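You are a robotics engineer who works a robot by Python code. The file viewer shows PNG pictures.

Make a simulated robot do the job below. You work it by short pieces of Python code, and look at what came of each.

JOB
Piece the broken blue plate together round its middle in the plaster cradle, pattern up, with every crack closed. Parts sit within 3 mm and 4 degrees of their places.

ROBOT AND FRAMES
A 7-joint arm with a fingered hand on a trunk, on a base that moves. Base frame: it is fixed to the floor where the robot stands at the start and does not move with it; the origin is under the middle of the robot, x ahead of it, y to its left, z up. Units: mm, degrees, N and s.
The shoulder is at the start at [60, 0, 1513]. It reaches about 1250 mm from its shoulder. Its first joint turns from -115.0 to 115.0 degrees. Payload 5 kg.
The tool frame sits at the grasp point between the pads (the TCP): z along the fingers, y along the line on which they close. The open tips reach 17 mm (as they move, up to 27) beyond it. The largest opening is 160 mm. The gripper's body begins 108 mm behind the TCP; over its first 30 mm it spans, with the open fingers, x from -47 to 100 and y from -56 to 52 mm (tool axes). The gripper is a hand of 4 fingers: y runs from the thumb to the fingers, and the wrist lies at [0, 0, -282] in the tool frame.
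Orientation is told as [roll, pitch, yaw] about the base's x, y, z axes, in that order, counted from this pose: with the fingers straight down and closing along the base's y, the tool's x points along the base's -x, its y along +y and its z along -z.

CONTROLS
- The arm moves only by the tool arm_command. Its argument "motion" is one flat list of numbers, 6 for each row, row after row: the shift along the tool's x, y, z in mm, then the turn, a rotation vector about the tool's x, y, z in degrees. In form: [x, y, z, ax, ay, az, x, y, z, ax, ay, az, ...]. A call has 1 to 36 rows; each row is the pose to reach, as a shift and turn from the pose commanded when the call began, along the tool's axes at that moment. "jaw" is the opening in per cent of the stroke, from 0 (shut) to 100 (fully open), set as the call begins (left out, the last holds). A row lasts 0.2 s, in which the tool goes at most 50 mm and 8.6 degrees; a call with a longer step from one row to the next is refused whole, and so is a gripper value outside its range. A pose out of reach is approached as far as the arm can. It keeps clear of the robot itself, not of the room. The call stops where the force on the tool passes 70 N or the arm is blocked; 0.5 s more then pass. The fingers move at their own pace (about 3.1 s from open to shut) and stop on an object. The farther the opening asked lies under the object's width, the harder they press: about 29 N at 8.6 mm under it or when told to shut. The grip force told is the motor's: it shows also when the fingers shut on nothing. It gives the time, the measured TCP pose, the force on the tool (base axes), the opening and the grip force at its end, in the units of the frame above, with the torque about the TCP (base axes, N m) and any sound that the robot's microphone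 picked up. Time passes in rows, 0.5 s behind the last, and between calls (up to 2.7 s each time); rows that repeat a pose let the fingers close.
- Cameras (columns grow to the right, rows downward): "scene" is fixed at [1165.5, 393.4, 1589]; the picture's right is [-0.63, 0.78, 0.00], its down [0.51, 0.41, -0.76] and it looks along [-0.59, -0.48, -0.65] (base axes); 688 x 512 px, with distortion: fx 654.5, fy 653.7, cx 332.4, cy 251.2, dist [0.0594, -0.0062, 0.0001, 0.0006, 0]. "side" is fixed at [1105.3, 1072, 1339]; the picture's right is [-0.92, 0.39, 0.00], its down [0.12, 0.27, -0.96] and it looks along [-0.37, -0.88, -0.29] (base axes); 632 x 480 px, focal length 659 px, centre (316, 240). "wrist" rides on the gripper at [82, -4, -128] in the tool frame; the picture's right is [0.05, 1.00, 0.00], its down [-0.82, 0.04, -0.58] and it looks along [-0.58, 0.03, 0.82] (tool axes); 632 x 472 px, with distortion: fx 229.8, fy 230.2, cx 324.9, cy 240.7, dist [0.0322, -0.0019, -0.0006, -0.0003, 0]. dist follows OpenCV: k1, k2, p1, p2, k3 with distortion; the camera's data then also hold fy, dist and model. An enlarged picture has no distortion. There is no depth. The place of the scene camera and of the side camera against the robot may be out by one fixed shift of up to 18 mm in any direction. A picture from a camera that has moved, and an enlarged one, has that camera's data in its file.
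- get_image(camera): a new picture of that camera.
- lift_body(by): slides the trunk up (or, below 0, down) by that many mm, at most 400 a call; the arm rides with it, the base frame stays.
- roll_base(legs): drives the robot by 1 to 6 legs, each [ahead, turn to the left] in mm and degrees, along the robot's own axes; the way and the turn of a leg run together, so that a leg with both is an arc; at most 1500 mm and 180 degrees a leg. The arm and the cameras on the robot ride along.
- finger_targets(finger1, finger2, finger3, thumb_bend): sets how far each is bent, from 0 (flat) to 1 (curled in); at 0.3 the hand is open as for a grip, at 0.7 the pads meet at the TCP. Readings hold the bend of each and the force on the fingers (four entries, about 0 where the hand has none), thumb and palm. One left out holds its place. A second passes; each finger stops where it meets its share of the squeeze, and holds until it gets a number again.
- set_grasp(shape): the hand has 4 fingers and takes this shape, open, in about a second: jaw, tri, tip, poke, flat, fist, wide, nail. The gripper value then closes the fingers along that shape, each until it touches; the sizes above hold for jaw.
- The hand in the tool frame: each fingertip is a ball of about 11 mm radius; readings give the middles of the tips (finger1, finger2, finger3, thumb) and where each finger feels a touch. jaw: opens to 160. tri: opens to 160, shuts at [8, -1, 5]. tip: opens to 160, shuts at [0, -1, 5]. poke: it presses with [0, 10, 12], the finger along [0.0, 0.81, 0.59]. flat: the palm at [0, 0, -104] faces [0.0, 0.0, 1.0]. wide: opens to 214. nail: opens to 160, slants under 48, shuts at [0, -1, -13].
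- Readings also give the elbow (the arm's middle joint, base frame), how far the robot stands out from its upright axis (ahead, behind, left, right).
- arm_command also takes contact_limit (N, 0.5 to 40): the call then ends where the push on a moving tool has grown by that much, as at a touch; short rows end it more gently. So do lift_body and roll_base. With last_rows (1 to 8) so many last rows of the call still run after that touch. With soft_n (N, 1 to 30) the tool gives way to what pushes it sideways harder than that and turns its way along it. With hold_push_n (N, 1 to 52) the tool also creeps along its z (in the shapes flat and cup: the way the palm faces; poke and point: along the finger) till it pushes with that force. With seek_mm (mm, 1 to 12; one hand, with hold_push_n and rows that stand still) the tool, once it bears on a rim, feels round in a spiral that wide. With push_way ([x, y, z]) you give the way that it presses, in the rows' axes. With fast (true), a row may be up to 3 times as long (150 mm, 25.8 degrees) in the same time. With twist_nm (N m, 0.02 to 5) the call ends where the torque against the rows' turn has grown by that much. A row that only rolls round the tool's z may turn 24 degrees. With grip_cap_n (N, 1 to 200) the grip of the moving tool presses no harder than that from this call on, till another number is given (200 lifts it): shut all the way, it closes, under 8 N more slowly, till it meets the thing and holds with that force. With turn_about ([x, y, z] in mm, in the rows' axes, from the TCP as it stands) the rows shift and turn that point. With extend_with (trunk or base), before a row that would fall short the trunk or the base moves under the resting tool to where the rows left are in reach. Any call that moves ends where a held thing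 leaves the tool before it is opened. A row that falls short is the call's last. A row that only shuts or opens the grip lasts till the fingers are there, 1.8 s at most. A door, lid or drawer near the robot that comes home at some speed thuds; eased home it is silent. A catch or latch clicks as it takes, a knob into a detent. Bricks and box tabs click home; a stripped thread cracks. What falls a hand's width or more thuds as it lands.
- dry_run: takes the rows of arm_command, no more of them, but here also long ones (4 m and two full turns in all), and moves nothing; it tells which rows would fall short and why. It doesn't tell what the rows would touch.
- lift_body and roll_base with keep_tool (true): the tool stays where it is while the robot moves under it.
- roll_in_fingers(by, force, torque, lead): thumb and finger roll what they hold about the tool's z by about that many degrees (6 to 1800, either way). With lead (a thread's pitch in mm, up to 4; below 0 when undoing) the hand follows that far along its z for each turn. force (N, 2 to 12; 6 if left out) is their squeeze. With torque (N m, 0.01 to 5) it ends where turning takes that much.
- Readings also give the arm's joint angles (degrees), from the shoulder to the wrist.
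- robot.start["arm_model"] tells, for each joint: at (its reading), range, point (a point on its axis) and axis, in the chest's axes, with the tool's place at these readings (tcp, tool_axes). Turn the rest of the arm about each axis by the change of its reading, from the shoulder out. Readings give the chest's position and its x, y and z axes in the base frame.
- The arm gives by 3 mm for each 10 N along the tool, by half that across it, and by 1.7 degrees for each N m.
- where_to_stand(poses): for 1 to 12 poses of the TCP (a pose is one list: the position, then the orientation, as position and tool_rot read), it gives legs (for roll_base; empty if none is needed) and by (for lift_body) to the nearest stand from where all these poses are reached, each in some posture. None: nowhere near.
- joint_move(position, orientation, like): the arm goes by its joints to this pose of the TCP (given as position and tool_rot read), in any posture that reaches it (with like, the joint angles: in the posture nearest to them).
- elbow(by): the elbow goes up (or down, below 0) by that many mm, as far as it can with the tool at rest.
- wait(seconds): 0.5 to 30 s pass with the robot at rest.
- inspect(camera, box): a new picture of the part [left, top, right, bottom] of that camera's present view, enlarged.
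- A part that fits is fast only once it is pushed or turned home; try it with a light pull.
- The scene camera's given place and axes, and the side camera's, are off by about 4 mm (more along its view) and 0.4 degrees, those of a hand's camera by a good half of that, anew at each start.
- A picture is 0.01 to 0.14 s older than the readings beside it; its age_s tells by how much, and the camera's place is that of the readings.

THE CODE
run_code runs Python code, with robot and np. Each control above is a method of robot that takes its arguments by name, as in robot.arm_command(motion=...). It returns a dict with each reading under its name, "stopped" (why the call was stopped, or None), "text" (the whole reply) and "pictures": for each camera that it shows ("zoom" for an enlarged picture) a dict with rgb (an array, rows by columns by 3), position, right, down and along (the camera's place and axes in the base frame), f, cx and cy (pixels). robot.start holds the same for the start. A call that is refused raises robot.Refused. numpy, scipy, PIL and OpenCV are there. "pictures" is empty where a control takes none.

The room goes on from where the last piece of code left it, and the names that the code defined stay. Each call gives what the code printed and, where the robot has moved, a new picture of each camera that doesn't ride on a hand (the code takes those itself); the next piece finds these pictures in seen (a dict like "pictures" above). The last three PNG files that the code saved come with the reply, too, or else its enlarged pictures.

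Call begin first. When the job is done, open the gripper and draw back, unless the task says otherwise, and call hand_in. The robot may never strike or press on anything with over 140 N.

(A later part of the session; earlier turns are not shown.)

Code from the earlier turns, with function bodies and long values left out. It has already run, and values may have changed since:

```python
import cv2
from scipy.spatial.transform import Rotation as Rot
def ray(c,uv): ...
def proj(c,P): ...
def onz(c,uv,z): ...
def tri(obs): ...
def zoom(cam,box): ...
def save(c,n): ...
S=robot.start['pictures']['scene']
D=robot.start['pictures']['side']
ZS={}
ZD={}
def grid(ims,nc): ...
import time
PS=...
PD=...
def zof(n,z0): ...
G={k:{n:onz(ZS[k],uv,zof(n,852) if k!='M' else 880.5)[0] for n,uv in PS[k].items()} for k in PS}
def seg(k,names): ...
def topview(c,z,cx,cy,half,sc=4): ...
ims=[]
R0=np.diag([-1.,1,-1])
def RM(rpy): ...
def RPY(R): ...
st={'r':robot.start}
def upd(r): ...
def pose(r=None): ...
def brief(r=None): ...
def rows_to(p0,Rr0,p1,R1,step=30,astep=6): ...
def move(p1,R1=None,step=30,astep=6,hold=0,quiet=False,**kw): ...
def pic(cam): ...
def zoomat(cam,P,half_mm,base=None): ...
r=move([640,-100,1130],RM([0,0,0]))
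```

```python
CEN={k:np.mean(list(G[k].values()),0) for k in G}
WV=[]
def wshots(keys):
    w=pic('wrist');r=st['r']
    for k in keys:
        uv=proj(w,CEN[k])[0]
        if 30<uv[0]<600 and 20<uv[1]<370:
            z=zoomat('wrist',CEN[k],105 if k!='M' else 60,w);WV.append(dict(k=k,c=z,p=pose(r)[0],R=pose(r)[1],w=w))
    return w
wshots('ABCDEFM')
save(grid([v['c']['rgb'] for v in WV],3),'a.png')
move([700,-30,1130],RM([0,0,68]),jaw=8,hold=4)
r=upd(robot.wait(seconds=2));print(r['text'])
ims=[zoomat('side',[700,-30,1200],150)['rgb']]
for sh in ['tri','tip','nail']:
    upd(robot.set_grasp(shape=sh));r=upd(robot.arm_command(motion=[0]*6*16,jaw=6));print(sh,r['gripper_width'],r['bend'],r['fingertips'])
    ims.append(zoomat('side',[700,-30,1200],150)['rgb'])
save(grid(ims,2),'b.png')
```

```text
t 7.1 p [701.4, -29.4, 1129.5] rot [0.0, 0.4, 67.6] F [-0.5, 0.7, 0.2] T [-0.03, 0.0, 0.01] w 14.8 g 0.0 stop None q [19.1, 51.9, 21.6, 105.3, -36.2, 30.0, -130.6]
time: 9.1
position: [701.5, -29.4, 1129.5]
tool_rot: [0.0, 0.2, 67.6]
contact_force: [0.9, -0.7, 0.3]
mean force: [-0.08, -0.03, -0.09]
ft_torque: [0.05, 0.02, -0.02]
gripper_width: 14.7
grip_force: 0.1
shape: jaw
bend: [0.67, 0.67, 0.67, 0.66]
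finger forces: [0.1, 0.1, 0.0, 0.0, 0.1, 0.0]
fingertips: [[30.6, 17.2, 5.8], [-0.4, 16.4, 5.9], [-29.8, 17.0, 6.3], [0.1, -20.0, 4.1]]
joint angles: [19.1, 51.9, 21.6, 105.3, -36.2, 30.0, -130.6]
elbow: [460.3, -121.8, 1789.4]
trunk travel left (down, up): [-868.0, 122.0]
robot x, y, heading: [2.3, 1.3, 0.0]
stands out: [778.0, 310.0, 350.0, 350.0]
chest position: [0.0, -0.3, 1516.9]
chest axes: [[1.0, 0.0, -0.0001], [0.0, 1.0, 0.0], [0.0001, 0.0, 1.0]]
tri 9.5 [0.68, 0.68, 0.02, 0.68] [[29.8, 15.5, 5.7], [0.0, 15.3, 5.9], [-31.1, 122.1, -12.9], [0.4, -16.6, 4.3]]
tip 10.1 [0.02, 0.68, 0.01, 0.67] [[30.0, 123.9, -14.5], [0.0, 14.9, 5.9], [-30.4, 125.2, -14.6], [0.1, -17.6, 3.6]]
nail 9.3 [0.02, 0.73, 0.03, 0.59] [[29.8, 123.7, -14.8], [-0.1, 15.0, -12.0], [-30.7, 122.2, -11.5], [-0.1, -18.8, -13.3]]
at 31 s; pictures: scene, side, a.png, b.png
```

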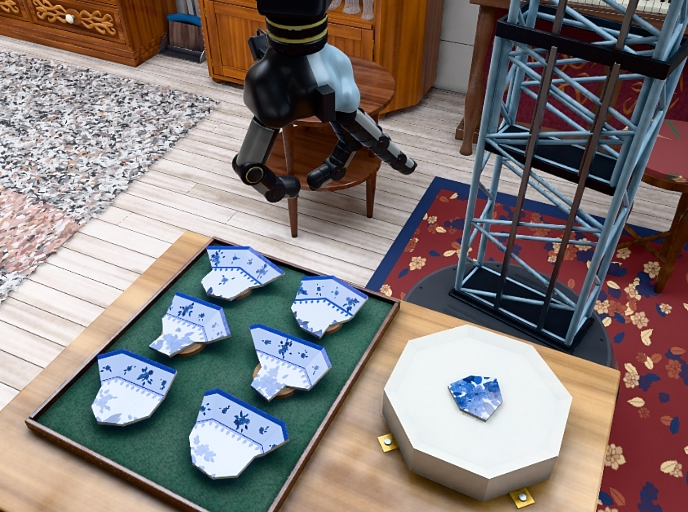

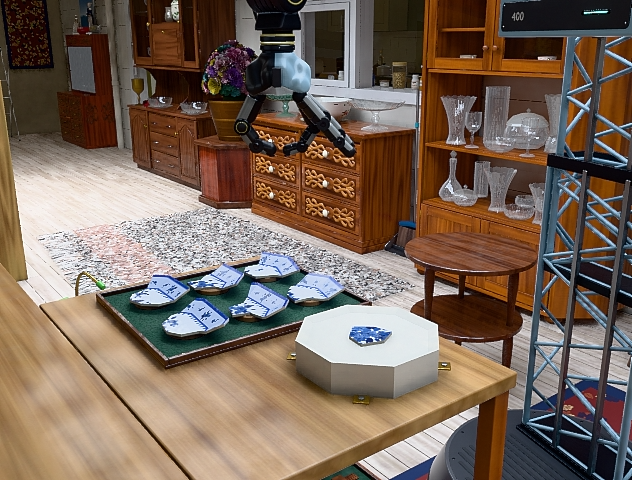

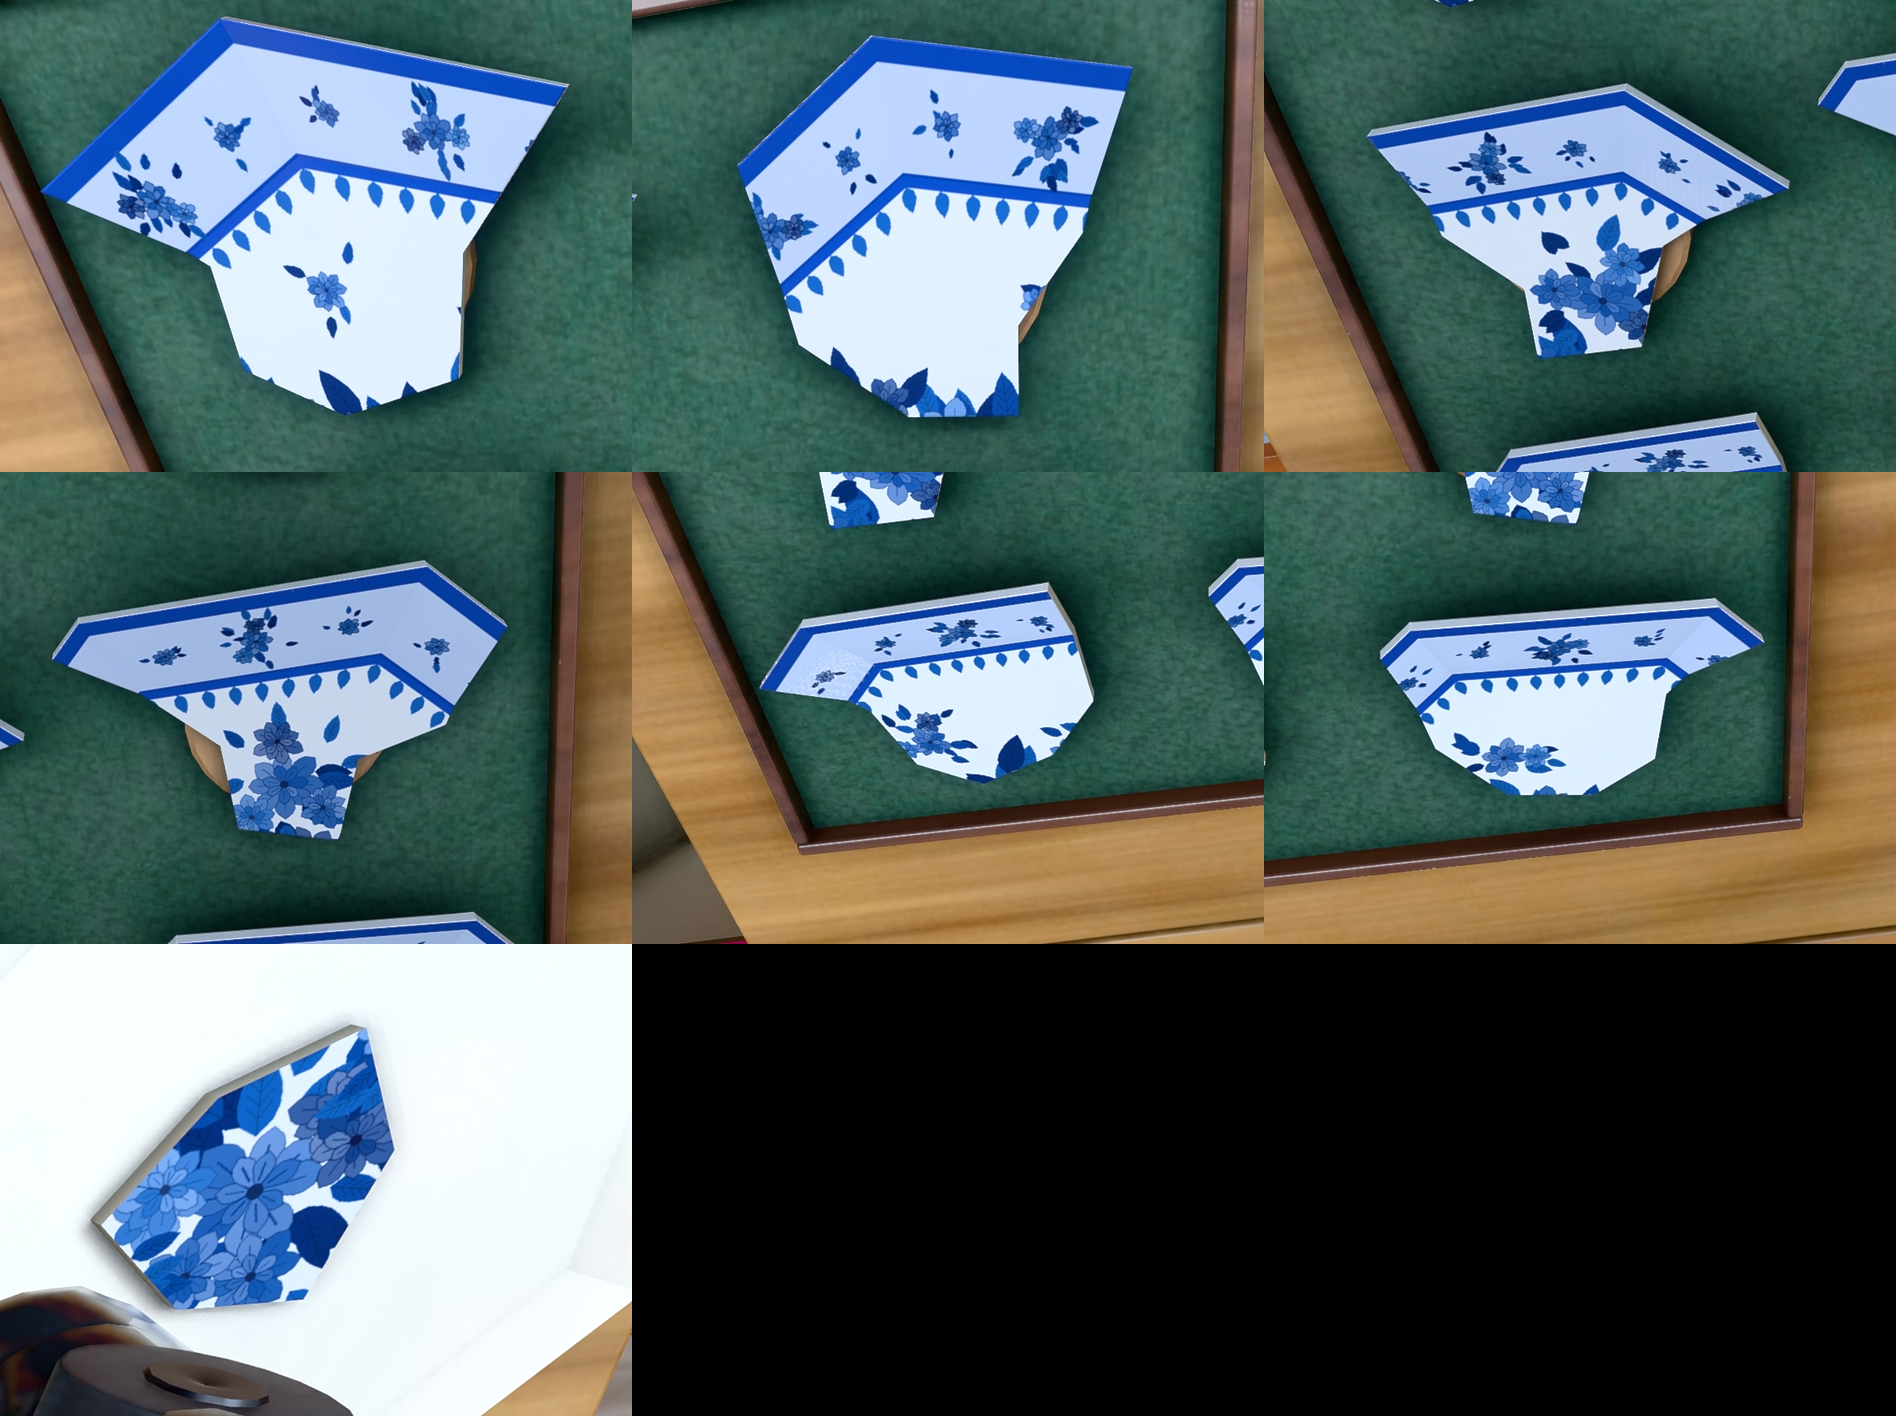

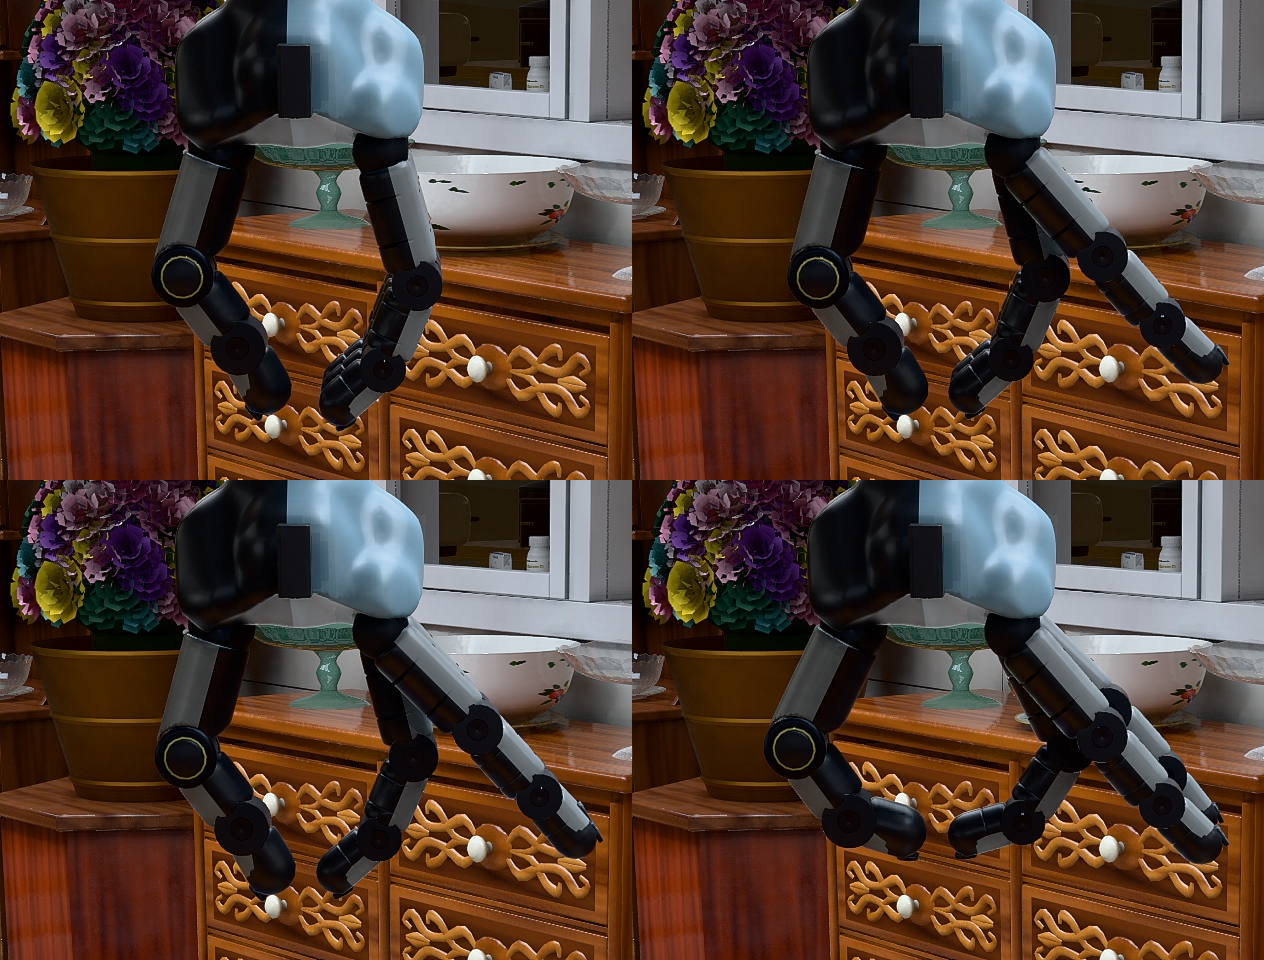

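```python
upd(robot.set_grasp(shape='jaw'))
CR=[]
def cradle_shot():
    w=pic('wrist');z=zoomat('wrist',[638,206,880],190,w);CR.append(dict(c=z,p=pose()[0],R=pose()[1]));return w
move([740,-110,1100],RM([0,0,90]),hold=2);w1=wshots('ABCDEF')
move([660,200,1080],RM([0,0,90]),hold=2);w2=wshots('M');cradle_shot()
move([660,200,1080],RM([0,0,0]),hold=2);w3=wshots('MBDF');cradle_shot()
move([660,200,1080],RM([0,0,-90]),hold=2);w4=wshots('MABCDEF');cradle_shot()
move([780,-110,1100],RM([0,0,-90]),hold=2);w5=wshots('ABCDEF')
move([780,-110,1100],RM([0,0,-180]),hold=2);w6=wshots('ABCDEF')
move([660,200,1100],RM([0,0,-180]),hold=2);w7=wshots('M');cradle_shot()
save(grid([w['rgb'] for w in (w1,w2,w3,w4,w5,w6,w7)],3),'a.png')
save(grid([v['c']['rgb'] for v in CR],2),'b.png');print(len(WV))
```

```text
t 33.6 p [739.4, -111.0, 1097.2] rot [0.0, -0.2, 90.3] F [0.7, 0.2, -0.1] T [0.01, 0.0, -0.02] w 160.1 g 0.0 stop None q [28.6, 59.2, 26.7, 96.8, -42.7, 34.7, -157.1]
t 36.7 p [661.7, 196.8, 1080.0] rot [-0.1, -0.1, 90.0] F [-1.2, -0.9, 0.3] T [-0.01, 0.0, -0.03] w 160.1 g 0.1 stop None q [-1.8, 56.4, 21.0, 105.3, -42.5, 26.3, -126.9]
t 40.1 p [660.9, 204.2, 1080.3] rot [0.0, 0.0, -0.3] F [0.5, 0.0, 0.0] T [0.01, 0.03, -0.01] w 160.1 g 0.0 stop None q [-15.6, 54.0, 4.0, 105.1, -9.4, 21.2, -62.9]
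t 43.7 p [659.8, 198.4, 1080.1] rot [0.0, -0.5, -89.8] F [-1.1, 0.0, -0.2] T [-0.01, 0.0, -0.03] w 160.1 g 0.0 stop None q [-29.1, 54.7, -13.5, 105.4, 27.7, 23.2, -4.8]
t 47.0 p [778.3, -110.3, 1098.8] rot [0.1, 0.3, -90.0] F [0.6, 0.1, 0.3] T [0.01, -0.02, -0.03] w 160.1 g 0.0 stop None q [-0.9, 58.8, -14.1, 90.1, 22.3, 34.0, -25.4]
t 50.6 p [781.2, -109.1, 1099.8] rot [-0.1, -0.1, 179.9] F [0.1, 0.0, 0.5] T [-0.04, -0.03, -0.02] w 160.1 g 0.0 stop None q [-13.5, 63.6, -33.1, 89.7, 47.4, 41.7, 48.3]
t 53.9 p [659.7, 201.0, 1098.8] rot [0.1, 0.0, -179.9] F [0.2, 0.3, 0.2] T [-0.02, 0.03, 0.01] w 160.1 g 0.2 stop None q [-41.5, 56.9, -29.7, 106.2, 52.1, 31.7, 66.5]
38
at 54 s; pictures: scene, side, a.png, b.png
```

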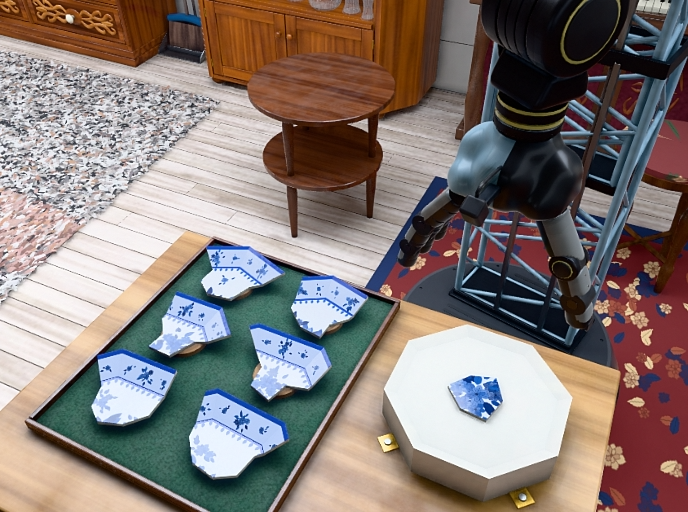

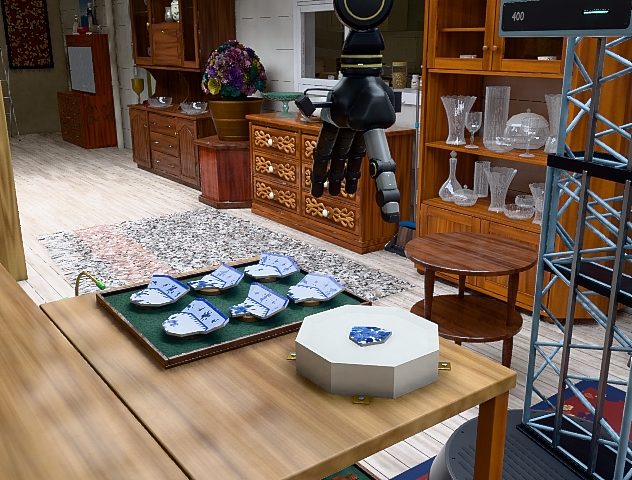

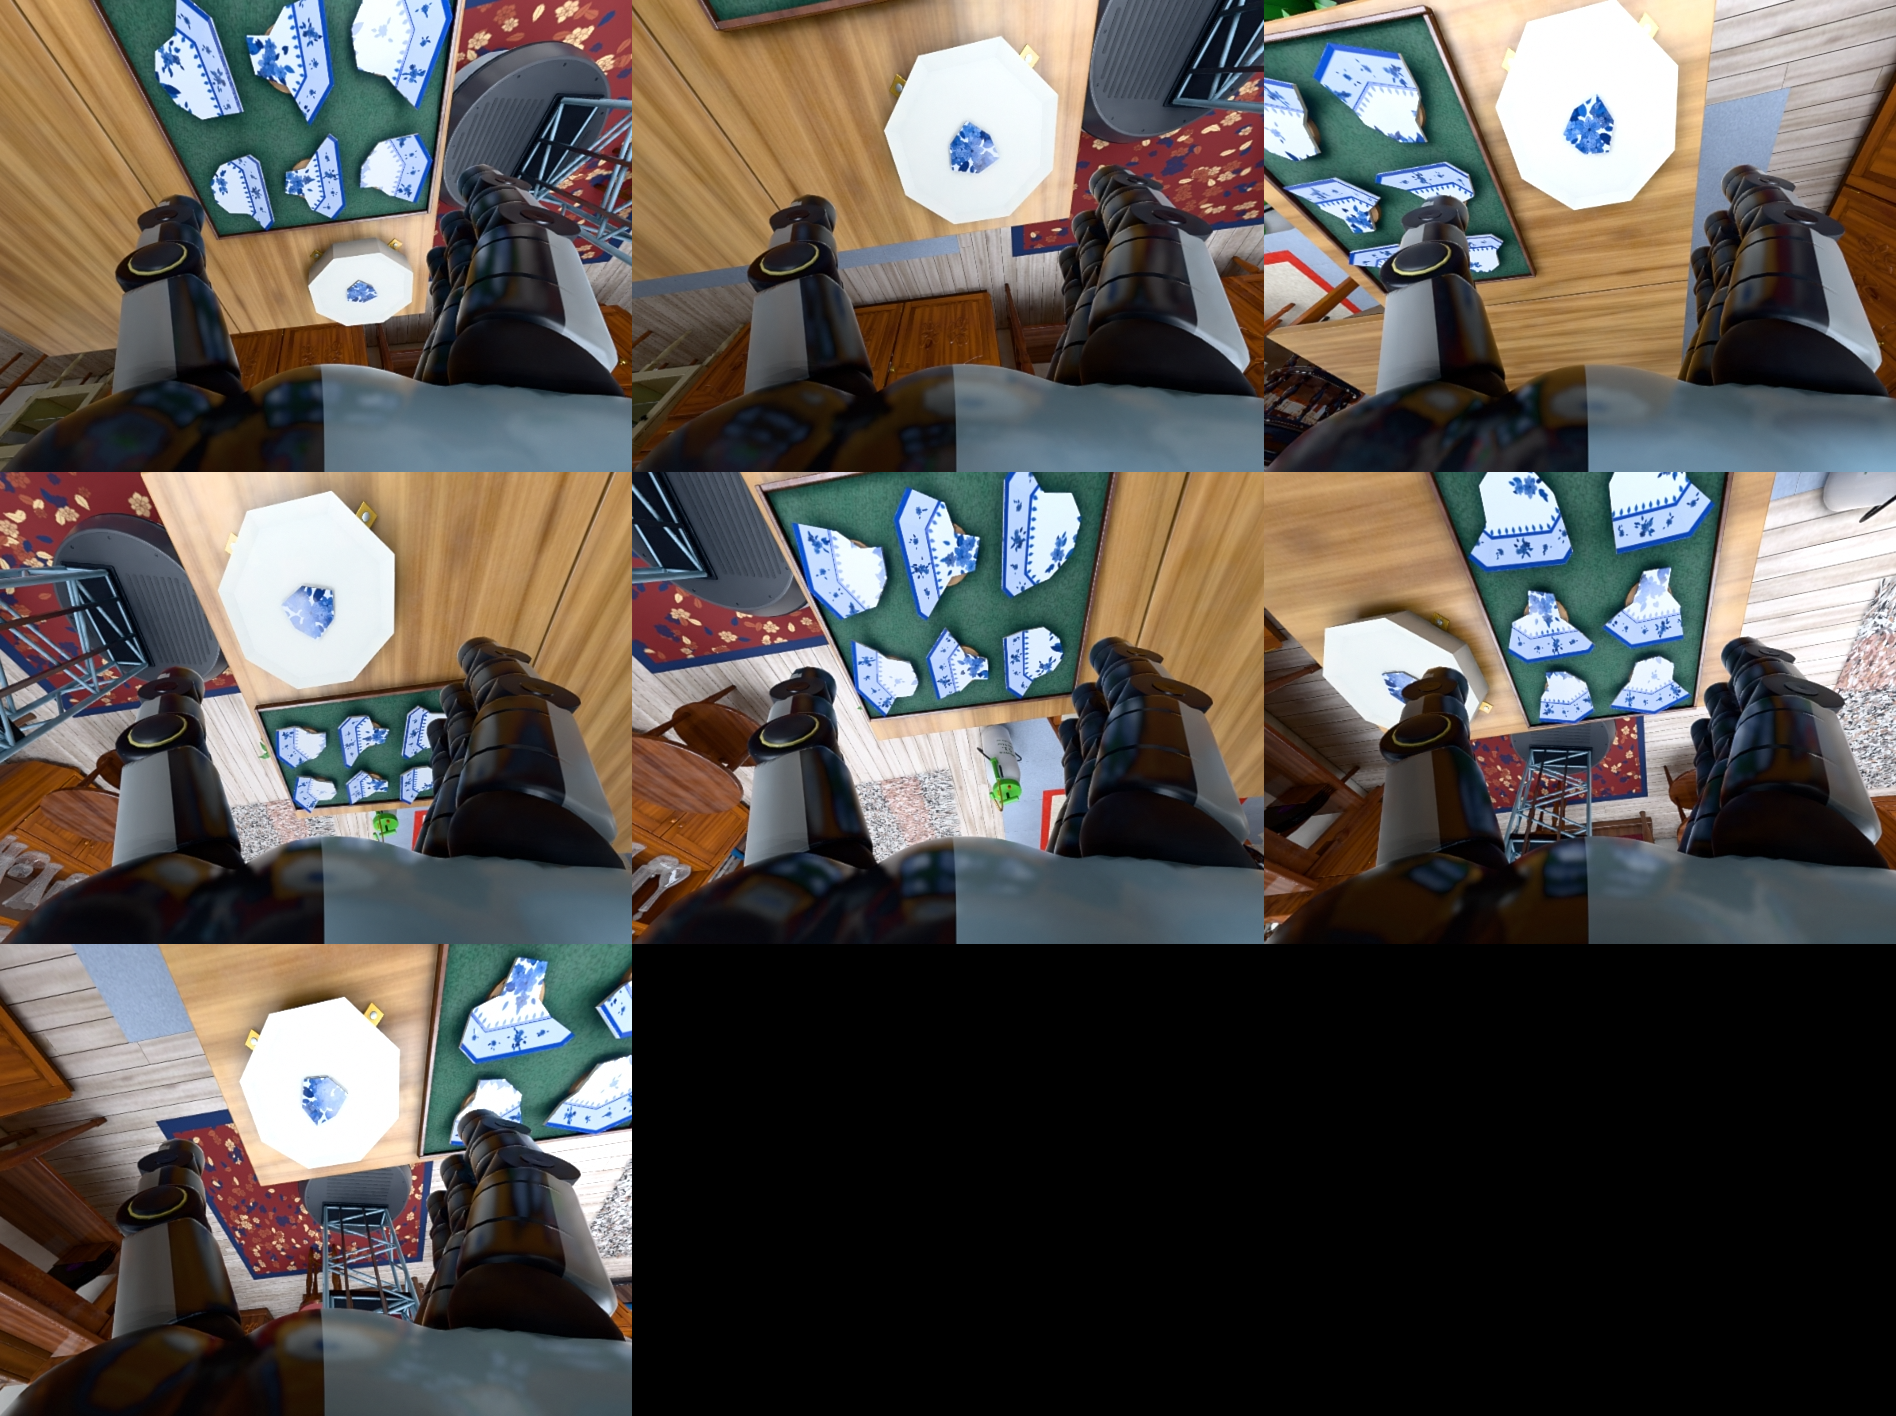

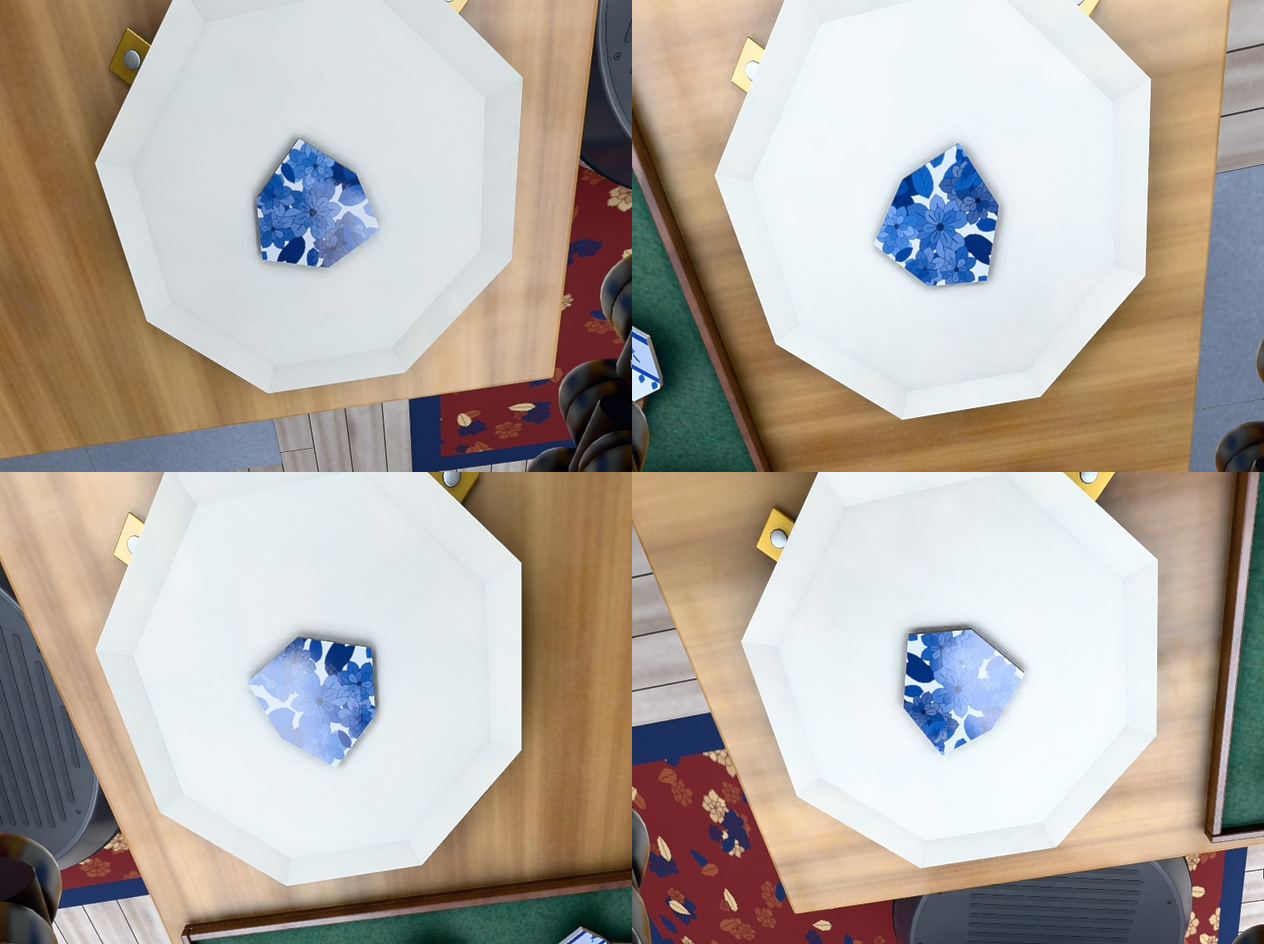

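```python
from scipy.optimize import least_squares
from scipy.ndimage import map_coordinates, gaussian_filter, gaussian_filter1d
ORD={k:[n for n in ['rl','c1','c2','rr','fr','r2','r1','ir','il','l1','l2','fl'] if n in G[k]] for k in 'ABCDEF'}
ORD['M']=['m0','m1','m2','m3','m4','m5']
def feat(c):
    if '_f' not in c:
        a=c['rgb'].astype(np.float32);c['_f']=gaussian_filter(a[...,2]+1.5*(a[...,2]-a[...,1]),0.7)
    return c['_f']
def corr(c,x,Rt=None,pt=None):
    d=dict(c);dR=Rot.from_rotvec(np.radians(x[3:6])).as_matrix();dp=x[:3]
    if Rt is not None: dR=Rt@dR@Rt.T;dp=Rt@dp
    d['position']=c['position']+dp
    for n in('right','down','along'): d[n]=dR@c[n]
    return d
def edgepts(c,a,b,inside,w,step=1.5,margin=2.0,thr=14):
    f=feat(c);L=np.linalg.norm(b-a)
    if L<2*margin+1: return np.zeros((0,2))
    t=np.linspace(margin/L,1-margin/L,max(2,int(L/step)))
    uv=proj(c,a+t[:,None]*(b-a));e=uv[-1]-uv[0];e/=np.linalg.norm(e)+1e-9;n=np.array([-e[1],e[0]])
    if n@(proj(c,inside)[0]-uv.mean(0))>0:n=-n
    s=np.arange(-w-1,w+1.01,0.25)
    X=uv[:,0,None]+s*n[0];Y=uv[:,1,None]+s*n[1]
    ok=(X.min(1)>1)&(X.max(1)<f.shape[1]-2)&(Y.min(1)>1)&(Y.max(1)<f.shape[0]-2)
    pr=np.mean([map_coordinates(f,[Y+j*e[1],X+j*e[0]],order=1,mode='nearest') for j in(-1,0,1)],0)
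    g=-gaussian_filter1d(pr,2,axis=1,order=1)*4
    i=g[:,4:-4].argmax(1)+4;gm=g[np.arange(len(i)),i]
    ok&=(gm>thr)&(i>4)&(i<len(s)-5)
    return (uv+s[i][:,None]*n)[ok]
def inner_pt(a,b):
    e=(b-a)/np.linalg.norm(b-a);return (a+b)/2+2*np.array([e[1],-e[0],0])
# coarse offset via outline overlap
def outline_score(c,k,V):
    f=feat(c);P=[];Q=[]
    for n0,n1 in zip(ORD[k],ORD[k][1:]+ORD[k][:1]):
        a,b=V[n0],V[n1];t=np.linspace(.1,.9,6)[:,None];o=inner_pt(a,b)-(a+b)/2
        P.append(a+t*(b-a)+o*.6);Q.append(a+t*(b-a)-o*.6)
    p=proj(c,np.vstack(P));q=proj(c,np.vstack(Q))
    return np.mean(map_coordinates(f,p.T[::-1],order=1,mode='nearest')-map_coordinates(f,q.T[::-1],order=1,mode='nearest'))
for v in WV:
    k=v['k'];best=max(((outline_score(v['c'],k,{n:p+[dx,dy,0] for n,p in G[k].items()}),dx,dy) for dx in np.arange(-24,24.1,1.5) for dy in np.arange(-24,24.1,1.5)))
    v['off']=best;print(k,np.round(v['p']),np.round(RPY(v['R'])[2]),np.round(best,1))
```

```text
A [ 639.  -99. 1131.] 0.0 [182.2   1.5   1.5]
B [ 639.  -99. 1131.] 0.0 [153.8   6.   -3. ]
C [ 639.  -99. 1131.] 0.0 [201.9  -3.    0. ]
D [ 639.  -99. 1131.] 0.0 [163.4  -1.5  -4.5]
E [ 639.  -99. 1131.] 0.0 [165.5  -7.5  -3. ]
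F [ 639.  -99. 1131.] 0.0 [160.2  -6.   -6. ]
M [ 639.  -99. 1131.] 0.0 [ 70.7   1.5 -13.5]
A [ 739. -111. 1097.] 90.0 [105.3   7.5  -1.5]
B [ 739. -111. 1097.] 90.0 [150.9  13.5  -6. ]
C [ 739. -111. 1097.] 90.0 [139.7   6.   -4.5]
D [ 739. -111. 1097.] 90.0 [155.8   7.5  -7.5]
E [ 739. -111. 1097.] 90.0 [178.    1.5  -7.5]
F [ 739. -111. 1097.] 90.0 [170.3   3.   -9. ]
M [ 662.  197. 1080.] 90.0 [61.5  7.5 -9. ]
M [ 661.  204. 1080.] -0.0 [50.1  6.  -4.5]
B [ 661.  204. 1080.] -0.0 [103.7   3.    4.5]
D [ 661.  204. 1080.] -0.0 [116.7   0.    1.5]
F [ 661.  204. 1080.] -0.0 [104.   -4.5   1.5]
M [ 660.  198. 1080.] -90.0 [54.8  7.5  0. ]
A [ 660.  198. 1080.] -90.0 [126.3   4.5  15. ]
B [ 660.  198. 1080.] -90.0 [126.8   9.   13.5]
C [ 660.  198. 1080.] -90.0 [148.1   0.   13.5]
D [ 660.  198. 1080.] -90.0 [147.3   3.    7.5]
E [ 660.  198. 1080.] -90.0 [93.9 -3.  13.5]
F [ 660.  198. 1080.] -90.0 [99.5 -3.   7.5]
A [ 778. -110. 1099.] -90.0 [135.9   9.    7.5]
B [ 778. -110. 1099.] -90.0 [129.5  10.5   3. ]
C [ 778. -110. 1099.] -90.0 [159.1   4.5   6. ]
D [ 778. -110. 1099.] -90.0 [104.3   7.5   0. ]
E [ 778. -110. 1099.] -90.0 [169.    0.    1.5]
F [ 778. -110. 1099.] -90.0 [122.8   3.   -1.5]
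A [ 781. -109. 1100.] 180.0 [151.   13.5   3. ]
B [ 781. -109. 1100.] 180.0 [158.2  16.5   0. ]
C [ 781. -109. 1100.] 180.0 [130.6  10.5   1.5]
D [ 781. -109. 1100.] 180.0 [138.9  12.   -3. ]
E [ 781. -109. 1100.] 180.0 [121.1   6.   -1.5]
F [ 781. -109. 1100.] 180.0 [130.4   9.   -3. ]
M [ 660.  201. 1099.] -180.0 [78.1 13.5 -6. ]
at 54 s; pictures: none, as the robot has not moved
```

```python
RIM=('rl','rr','c1','c2')
keys=[(k,n) for k in ORD for n in ORD[k]];KI={kn:i for i,kn in enumerate(keys)}
poses=[];views=[]
for v in WV:
    j=[i for i,p in enumerate(poses) if np.allclose(p[0],v['p'])]
    if not j: poses.append((v['p'],v['R']));j=[len(poses)-1]
    views.append(dict(k=v['k'],c=v['c'],t='w',j=j[0],off=np.array([v['off'][1],v['off'][2],0])))
for k in ORD: views+= [dict(k=k,c=ZS[k],t='s'),dict(k=k,c=ZD[k],t='d')]
NP=len(poses);NV=len(keys)
def unpack(x):
    xy=x[:2*NV].reshape(-1,2);z0,h,zm=x[2*NV:2*NV+3];o=2*NV+3
    V=np.c_[xy,[zm if k=='M' else z0+(h if n in RIM else 0) for k,n in keys]]
    return V,x[o:o+6],x[o+6:o+12],x[o+12:o+18],x[o+18:].reshape(-1,6)
def vcam(v,xs,xd,xw,xp):
    if v['t']=='s':return corr(v['c'],xs)
    if v['t']=='d':return corr(v['c'],xd)
    return corr(corr(v['c'],xw,poses[v['j']][1]),xp[v['j']])
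x=np.r_[np.array([G[k][n][:2] for k,n in keys]).ravel(),852,18,880.5,np.zeros(18+6*NP)]
def prior(xs,xd,xw,xp):
    return np.r_[xs/np.r_[[15]*3,[.6]*3],xd/np.r_[[15]*3,[.6]*3],xw/np.r_[[3]*3,[.4]*3],(xp/np.r_[[.3]*3,[.07]*3]).ravel()]
obs=[]
for v in views:
    k=v['k']
    if v['t']=='w': ns=ORD[k];uv=proj(v['c'],[G[k][n]+v['off'] for n in ns]);s=6
    else:
        src=(PS if v['t']=='s' else PD)[k];ns=[n for n in ORD[k] if n in src];uv=np.array([src[n] for n in ns]);s=1.5
    obs.append((v,[KI[k,n] for n in ns],uv,s))
def res0(x):
    V,*cc=unpack(x)
    return np.concatenate([((proj(vcam(v,*cc),V[I])-uv)/s).ravel() for v,I,uv,s in obs]+[prior(*cc)])
t0=time.time();o=least_squares(res0,x,loss='soft_l1',x_scale='jac',max_nfev=12);x=o.x;print(time.time()-t0,o.cost);print(x[2*NV:2*NV+21])
def gather(x,wmm):
    V,*cc=unpack(x);E=[]
    for v in views:
        c=vcam(v,*cc);c['_f']=feat(v['c']);k=v['k'];I0=[];I1=[];U=[]
        for n0,n1 in zip(ORD[k],ORD[k][1:]+ORD[k][:1]):
            a,b=V[KI[k,n0]],V[KI[k,n1]];sc=c['f']/((a-c['position'])@c['along'])
            u=edgepts(c,a,b,inner_pt(a,b),max(2,wmm*sc),step=3)
            I0+=[KI[k,n0]]*len(u);I1+=[KI[k,n1]]*len(u);U.append(u)
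        if I0:E.append((v,np.array(I0),np.array(I1),np.vstack(U)))
    return E
def ldist(p,q,u):
    e=q-p;e/=np.linalg.norm(e,axis=1,keepdims=True);d=u-p;return d[:,0]*e[:,1]-d[:,1]*e[:,0]
def res1(x,E,sig):
    V,*cc=unpack(x);out=[]
    for v,I0,I1,U in E:
        uv=proj(vcam(v,*cc),V);out.append(ldist(uv[I0],uv[I1],U)/sig)
    return np.concatenate(out+[prior(*cc)*3])
for wmm,sig in[(2.5,2),(1.5,1),(.8,.6)]:
    E=gather(x,wmm);o=least_squares(res1,x,args=(E,sig),loss='cauchy',x_scale='jac',max_nfev=8);x=o.x
    print(wmm,len(o.fun),np.median(np.abs(o.fun))*sig,x[2*NV:2*NV+21],time.time()-t0)
print(unpack(x)[4])
```

```text
5.926472425460815 657.2634753201098
[851.88  17.78 880.21   0.08  -0.04  -0.12  -0.    -0.01   0.    -4.37   0.36   0.87  -0.03   0.14  -0.24  -0.66  -0.1   -4.6    0.    -0.17  -0.04]
2.5 4541 2.167668923161635 [851.88  17.78 880.21   0.08  -0.04  -0.12  -0.    -0.01   0.    -4.37   0.36   0.87  -0.03   0.14  -0.24  -0.66  -0.1   -4.6    0.    -0.17  -0.04] 7.8461594581604
1.5 3824 1.7438230281374913 [851.88  17.78 880.21   0.08  -0.04  -0.12  -0.    -0.01   0.    -4.37   0.36   0.87  -0.03   0.14  -0.24  -0.66  -0.1   -4.6    0.    -0.17  -0.04] 10.183348655700684
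0.8 2739 1.1692196160007757 [851.88  17.78 880.21   0.08  -0.04  -0.12  -0.    -0.01   0.    -4.37   0.36   0.87  -0.03   0.14  -0.24  -0.66  -0.1   -4.6    0.    -0.17  -0.04] 12.461623907089233
[[-0.7   0.55  0.29  0.17  0.11  0.15]
 [-1.72  0.98  0.35  0.29  0.54  0.25]
 [-0.23  0.2   0.08  0.07  0.08  0.01]
 [-0.84  0.1   0.04  0.01  0.21 -0.06]
 [-0.68 -0.1   0.46 -0.18  0.13 -0.15]
 [-1.21  0.25  0.43  0.04  0.36  0.02]
 [-2.3   0.22  0.34  0.05  0.96  0.04]
 [-0.22  0.19  0.07  0.07  0.08 -0.02]]
at 54 s; pictures: none, as the robot has not moved
```

```python
def gn(fun,x,iters=6,nrob=None,eps=1e-3,lam=1e-6):
    x=x.copy()
    for it in range(iters):
        r=fun(x);J=np.stack([(fun(x+eps*np.eye(len(x))[i])-r)/eps for i in range(len(x))],1)
        dx=np.zeros(len(x))
        for inner in range(8):
            rr=r+J@dx;w=1/(1+rr**2) if (it>0 or inner>0) else 1/np.sqrt(1+rr**2)
            if nrob is not None: w[len(w)-nrob:]=1
            H=J.T@(J*w[:,None]);dx=-np.linalg.solve(H+lam*np.eye(len(x)),J.T@(w*r))
        x+=dx
        if np.abs(dx).max()<2e-3:break
    return x,fun(x)
npri=18+6*NP
x,r=gn(res0,x,4,npri);print(np.median(np.abs(r)),x[2*NV:2*NV+21])
for wmm,sig in[(2.5,2),(1.5,1),(.8,.6),(.7,.5)]:
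    E=gather(x,wmm);x,r=gn(lambda y:res1(y,E,sig),x,3,npri)
    print(wmm,len(r),np.median(np.abs(r))*sig,x[2*NV:2*NV+21])
print(unpack(x)[4])
V,XS,XD,XW,XP=unpack(x)
def draw(c,polys,col=(255,0,0),img=None):
    im=(c['rgb'] if img is None else img).copy()
    for P in polys:
        uv=proj(c,P);cv2.polylines(im,[np.round(uv*16).astype(np.int32)],True,col,1,cv2.LINE_AA,4)
    return im
ims=[draw(vcam(v,XS,XD,XW,XP),[V[[KI[v['k'],n] for n in ORD[v['k']]]]]) for v in views]
save(grid([ims[i] for i in(0,3,8,13,27,35,38,39,50)],3),'a.png')
```

```text
0.3769679687933897 [847.23  16.54 871.77  -5.38  -0.71  -8.51  -0.36  -0.69  -0.    -6.05  -1.91 -10.9   -0.37  -0.22  -0.06  -0.74  -1.44  -0.74  -0.24  -0.38  -0.19]
2.5 5492 0.35938369776390644 [844.69  16.62 869.62  -2.53  -3.68 -11.92  -0.22  -0.58  -0.11  -3.97  -3.59 -13.66  -0.32  -0.15  -0.1   -3.51  -0.84  -0.8   -0.13   0.03  -0.19]
1.5 5489 0.2353062853150547 [844.57  16.85 869.45  -1.85  -3.61 -12.41  -0.24  -0.55  -0.13  -2.86  -3.4  -14.07  -0.34  -0.12  -0.13  -3.44  -0.73  -0.68  -0.12   0.02  -0.18]
0.8 5517 0.20219649859577338 [844.4   16.85 869.37  -1.66  -3.52 -12.37  -0.24  -0.55  -0.13  -2.56  -3.32 -14.05  -0.33  -0.11  -0.14  -3.42  -0.75  -0.62  -0.12   0.02  -0.18]
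0.7 5538 0.20698546383121097 [844.37  16.85 869.36  -1.63  -3.52 -12.33  -0.24  -0.55  -0.13  -2.64  -3.26 -14.11  -0.33  -0.12  -0.13  -3.39  -0.74  -0.61  -0.12   0.02  -0.18]
[[ 0.32 -0.11  0.48  0.06 -0.08  0.01]
 [ 0.09 -0.22 -0.54 -0.08 -0.05  0.05]
 [ 0.07  0.18 -0.03  0.05 -0.02 -0.01]
 [-0.47 -0.02  0.13 -0.03 -0.01 -0.02]
 [ 0.44 -0.38  0.08  0.01 -0.05 -0.  ]
 [-0.11  0.49  0.33  0.03 -0.07 -0.02]
 [-0.31 -0.31 -0.46 -0.05 -0.03  0.02]
 [-0.02  0.38  0.02  0.13  0.01 -0.04]]
at 54 s; pictures: none, as the robot has not moved
```

View /workdir/runs/start0/a.png

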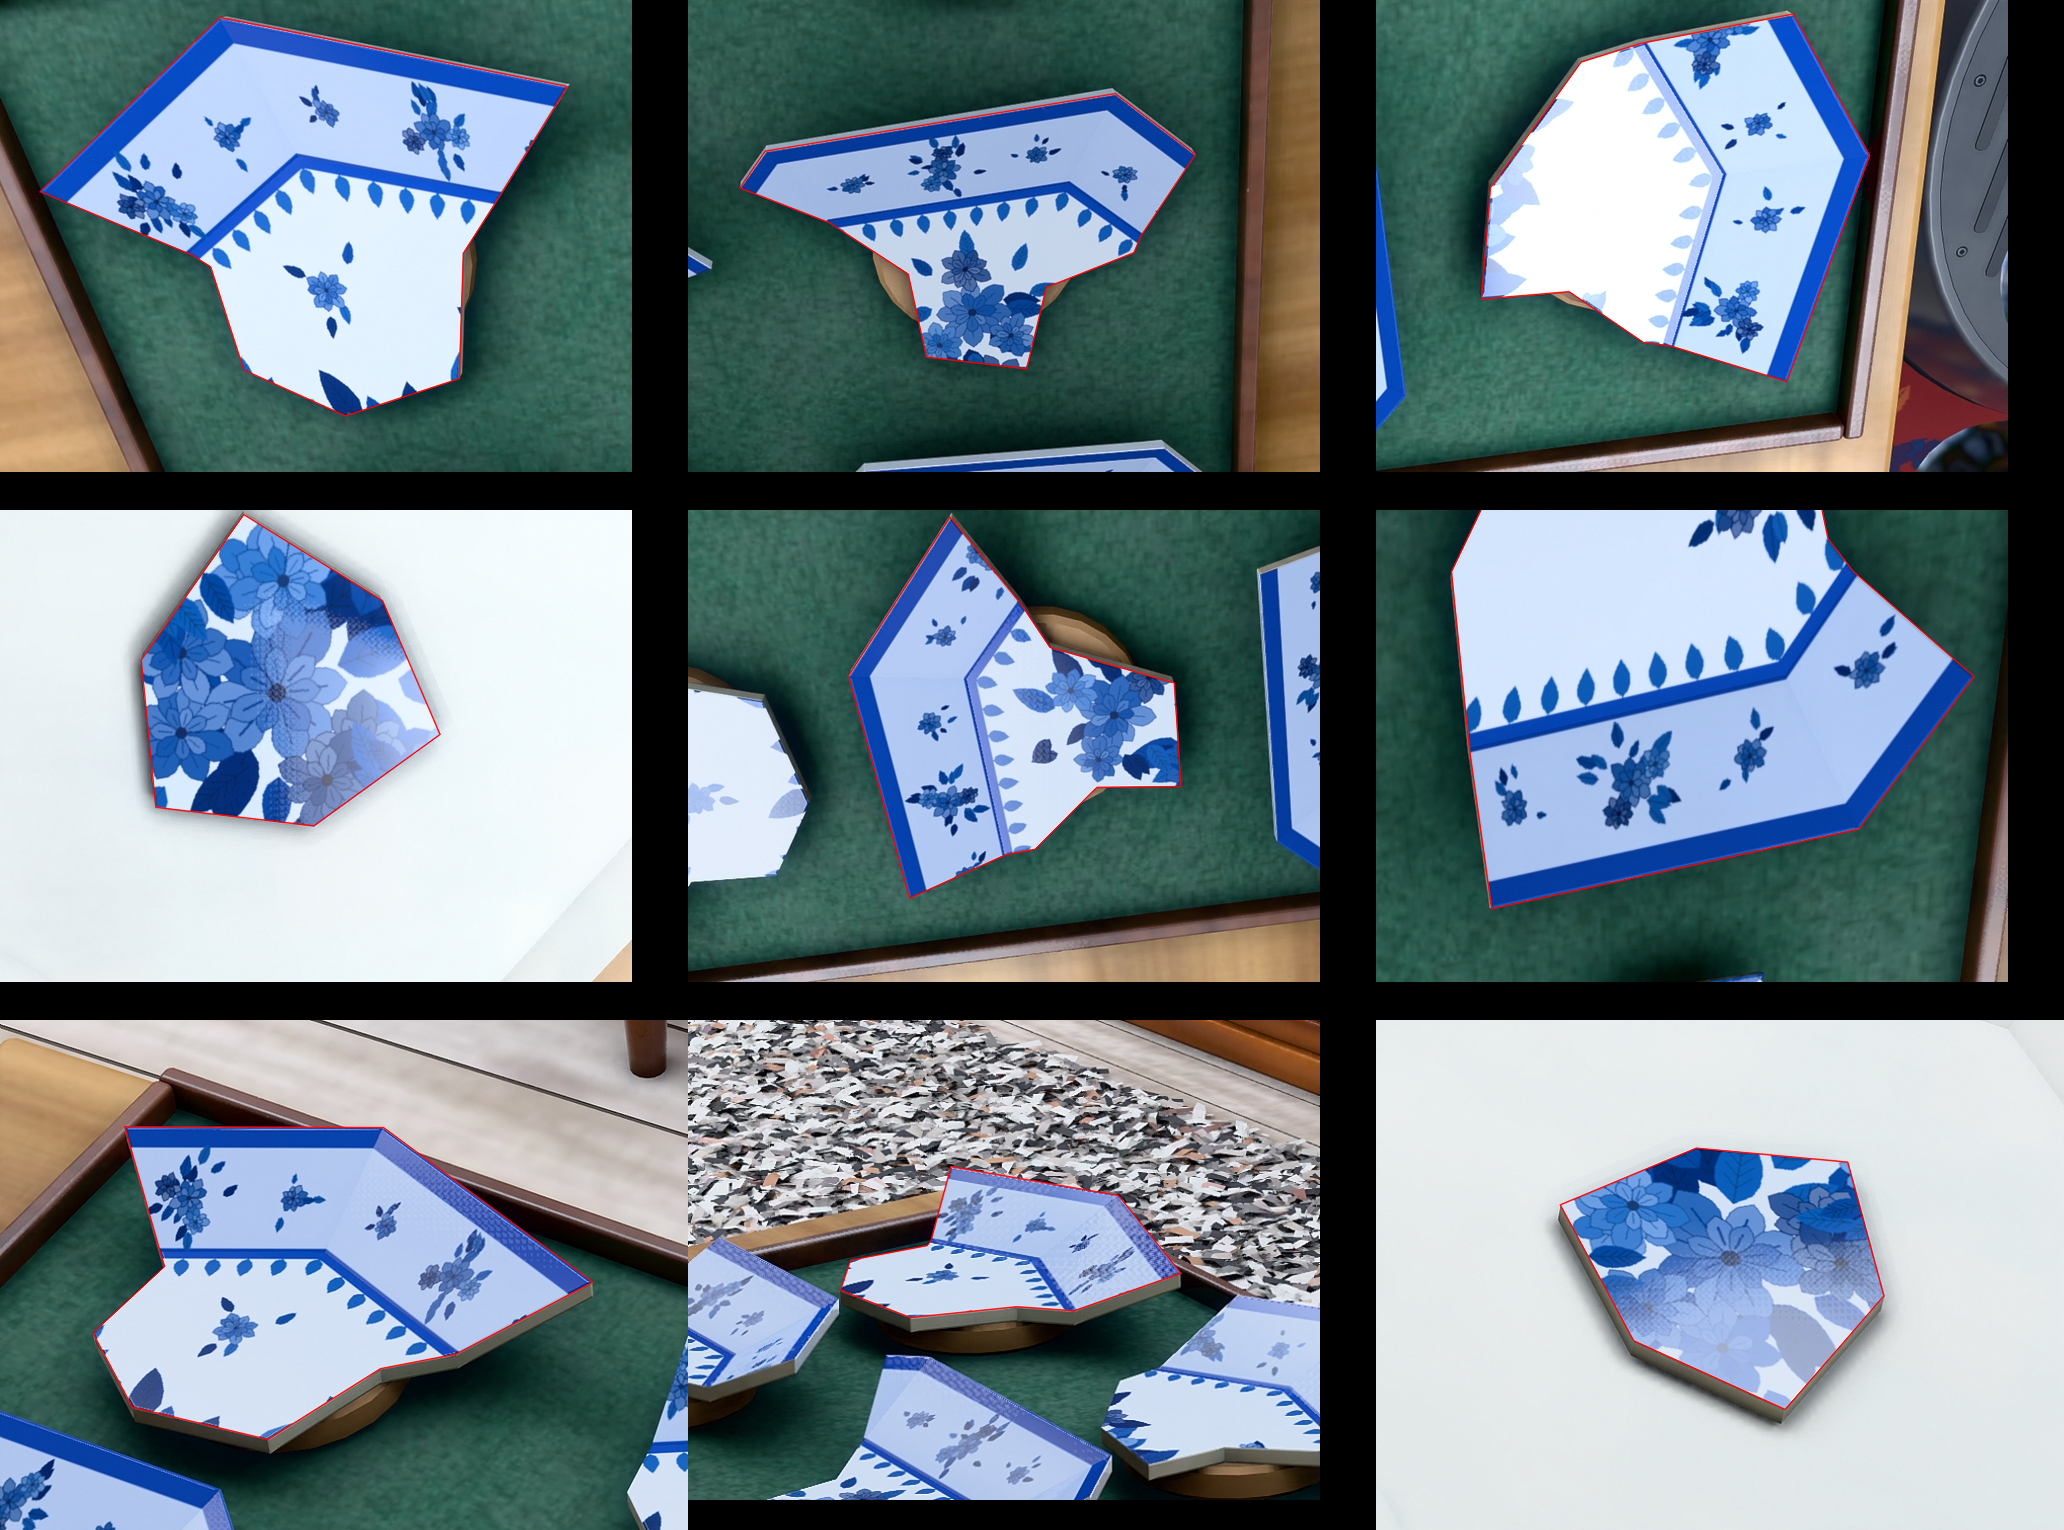

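```python
W={k:{n:V[KI[k,n]].copy() for n in ORD[k]} for k in ORD}
def cS(c):return corr(c,XS)
def cD(c):return corr(c,XD)
def cW(c,R):return corr(c,XW,R)
cr=[cW(v['c'],v['R']) for v in CR]
outer=[[(95,163),(147,321),(270,393),(405,373),(512,261),(523,77)],
       [(715-632,175),(776-632,344),(904-632,419),(1040-632,397),(1145-632,276),(1151-632,79)],
       [(95,650-472),(160,813-472),(287,885-472),(422,865-472),(521,750-472),(521,563-472)],
       [(741-632,641-472),(797-632,796-472),(922-632,868-472),(1055-632,847-472),(1156-632,736-472),(1157-632,560-472)]]
innr=[[(131,166),(170,303),(276,365),(390,348),(481,250),(485,97)],
      [(752-632,178),(799-632,324),(908-632,391),(1025-632,371),(1115-632,265),(1114-632,102)],
      [(134,655-472),(184,794-472),(293,857-472),(408,839-472),(492,738-472),(486,585-472)],
      [(777-632,645-472),(820-632,780-472),(926-632,840-472),(1041-632,823-472),(1126-632,725-472),(1123-632,579-472)]]
def fitoct(pts,x0):
    def f(x):
        out=[]
        for c,u in zip(cr,pts):
            P=onz(c,u,x[4]);a=np.arctan2(P[:,1]-x[1],P[:,0]-x[0]);k=np.round((np.degrees(a)-x[3]-22.5)/45);an=np.radians(x[3]+22.5+45*k)
            Q=np.c_[x[0]+x[2]/np.cos(np.pi/8)*np.cos(an),x[1]+x[2]/np.cos(np.pi/8)*np.sin(an),np.full(len(an),x[4])]
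            out.append((proj(c,Q)-u).ravel())
        return np.concatenate(out)
    x,r=gn(f,np.array(x0,float),8);print(x,np.abs(r).mean());return x
P=onz(cr[0],outer[0],873);print(np.degrees(np.arctan2(P[:,1]-202,P[:,0]-645))%45-22.5)
a0=np.median(np.degrees(np.arctan2(P[:,1]-202,P[:,0]-645))%45-22.5)
OO=fitoct(outer,[645,202,112,a0,873]);OI=fitoct(innr,[645,202,97,a0,864])
def zfrom(c,uv,P):
    zs=np.arange(-80,20,.05);Q=np.c_[np.full(len(zs),P[0]),np.full(len(zs),P[1]),P[2]+zs];e=np.linalg.norm(proj(c,Q)-uv,axis=1);return zs[e.argmin()],e.min()
print('thick',zfrom(cD(ZD['M']),(263,313),W['M']['m4']),zfrom(cD(ZD['A']),(223,311),W['A']['ir']),zfrom(cD(ZD['A']),(492,265),W['A']['rr']))
print(W['M'])
save(grid([zoomat('side',[560,20,830],60)['rgb'],zoomat('side',[800,-20,830],60)['rgb'],zoomat('scene',[560,20,830],60)['rgb'],zoomat('side',[740,260,840],90)['rgb']],2),'a.png')
```

```text
[12.16 13.99 15.87 15.28 13.72 12.46]
[640.17 201.3  112.33  13.21 870.57] 0.942684484757482
[640.37 201.32  96.12  13.08 863.26] 1.0538230052857849
thick (np.float64(-5.350000000004243), np.float64(0.5036874962207437)) (np.float64(-5.200000000004252), np.float64(0.41008520667726583)) (np.float64(-4.4500000000042945), np.float64(0.696127275608069))
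{'m0': array([651.3 , 164.45, 869.36]), 'm1': array([618.49, 180.22, 869.36]), 'm2': array([600.76, 208.95, 869.36]), 'm3': array([628.52, 232.67, 869.36]), 'm4': array([667.89, 230.16, 869.36]), 'm5': array([672.71, 195.94, 869.36])}
at 54 s; pictures: a.png
```

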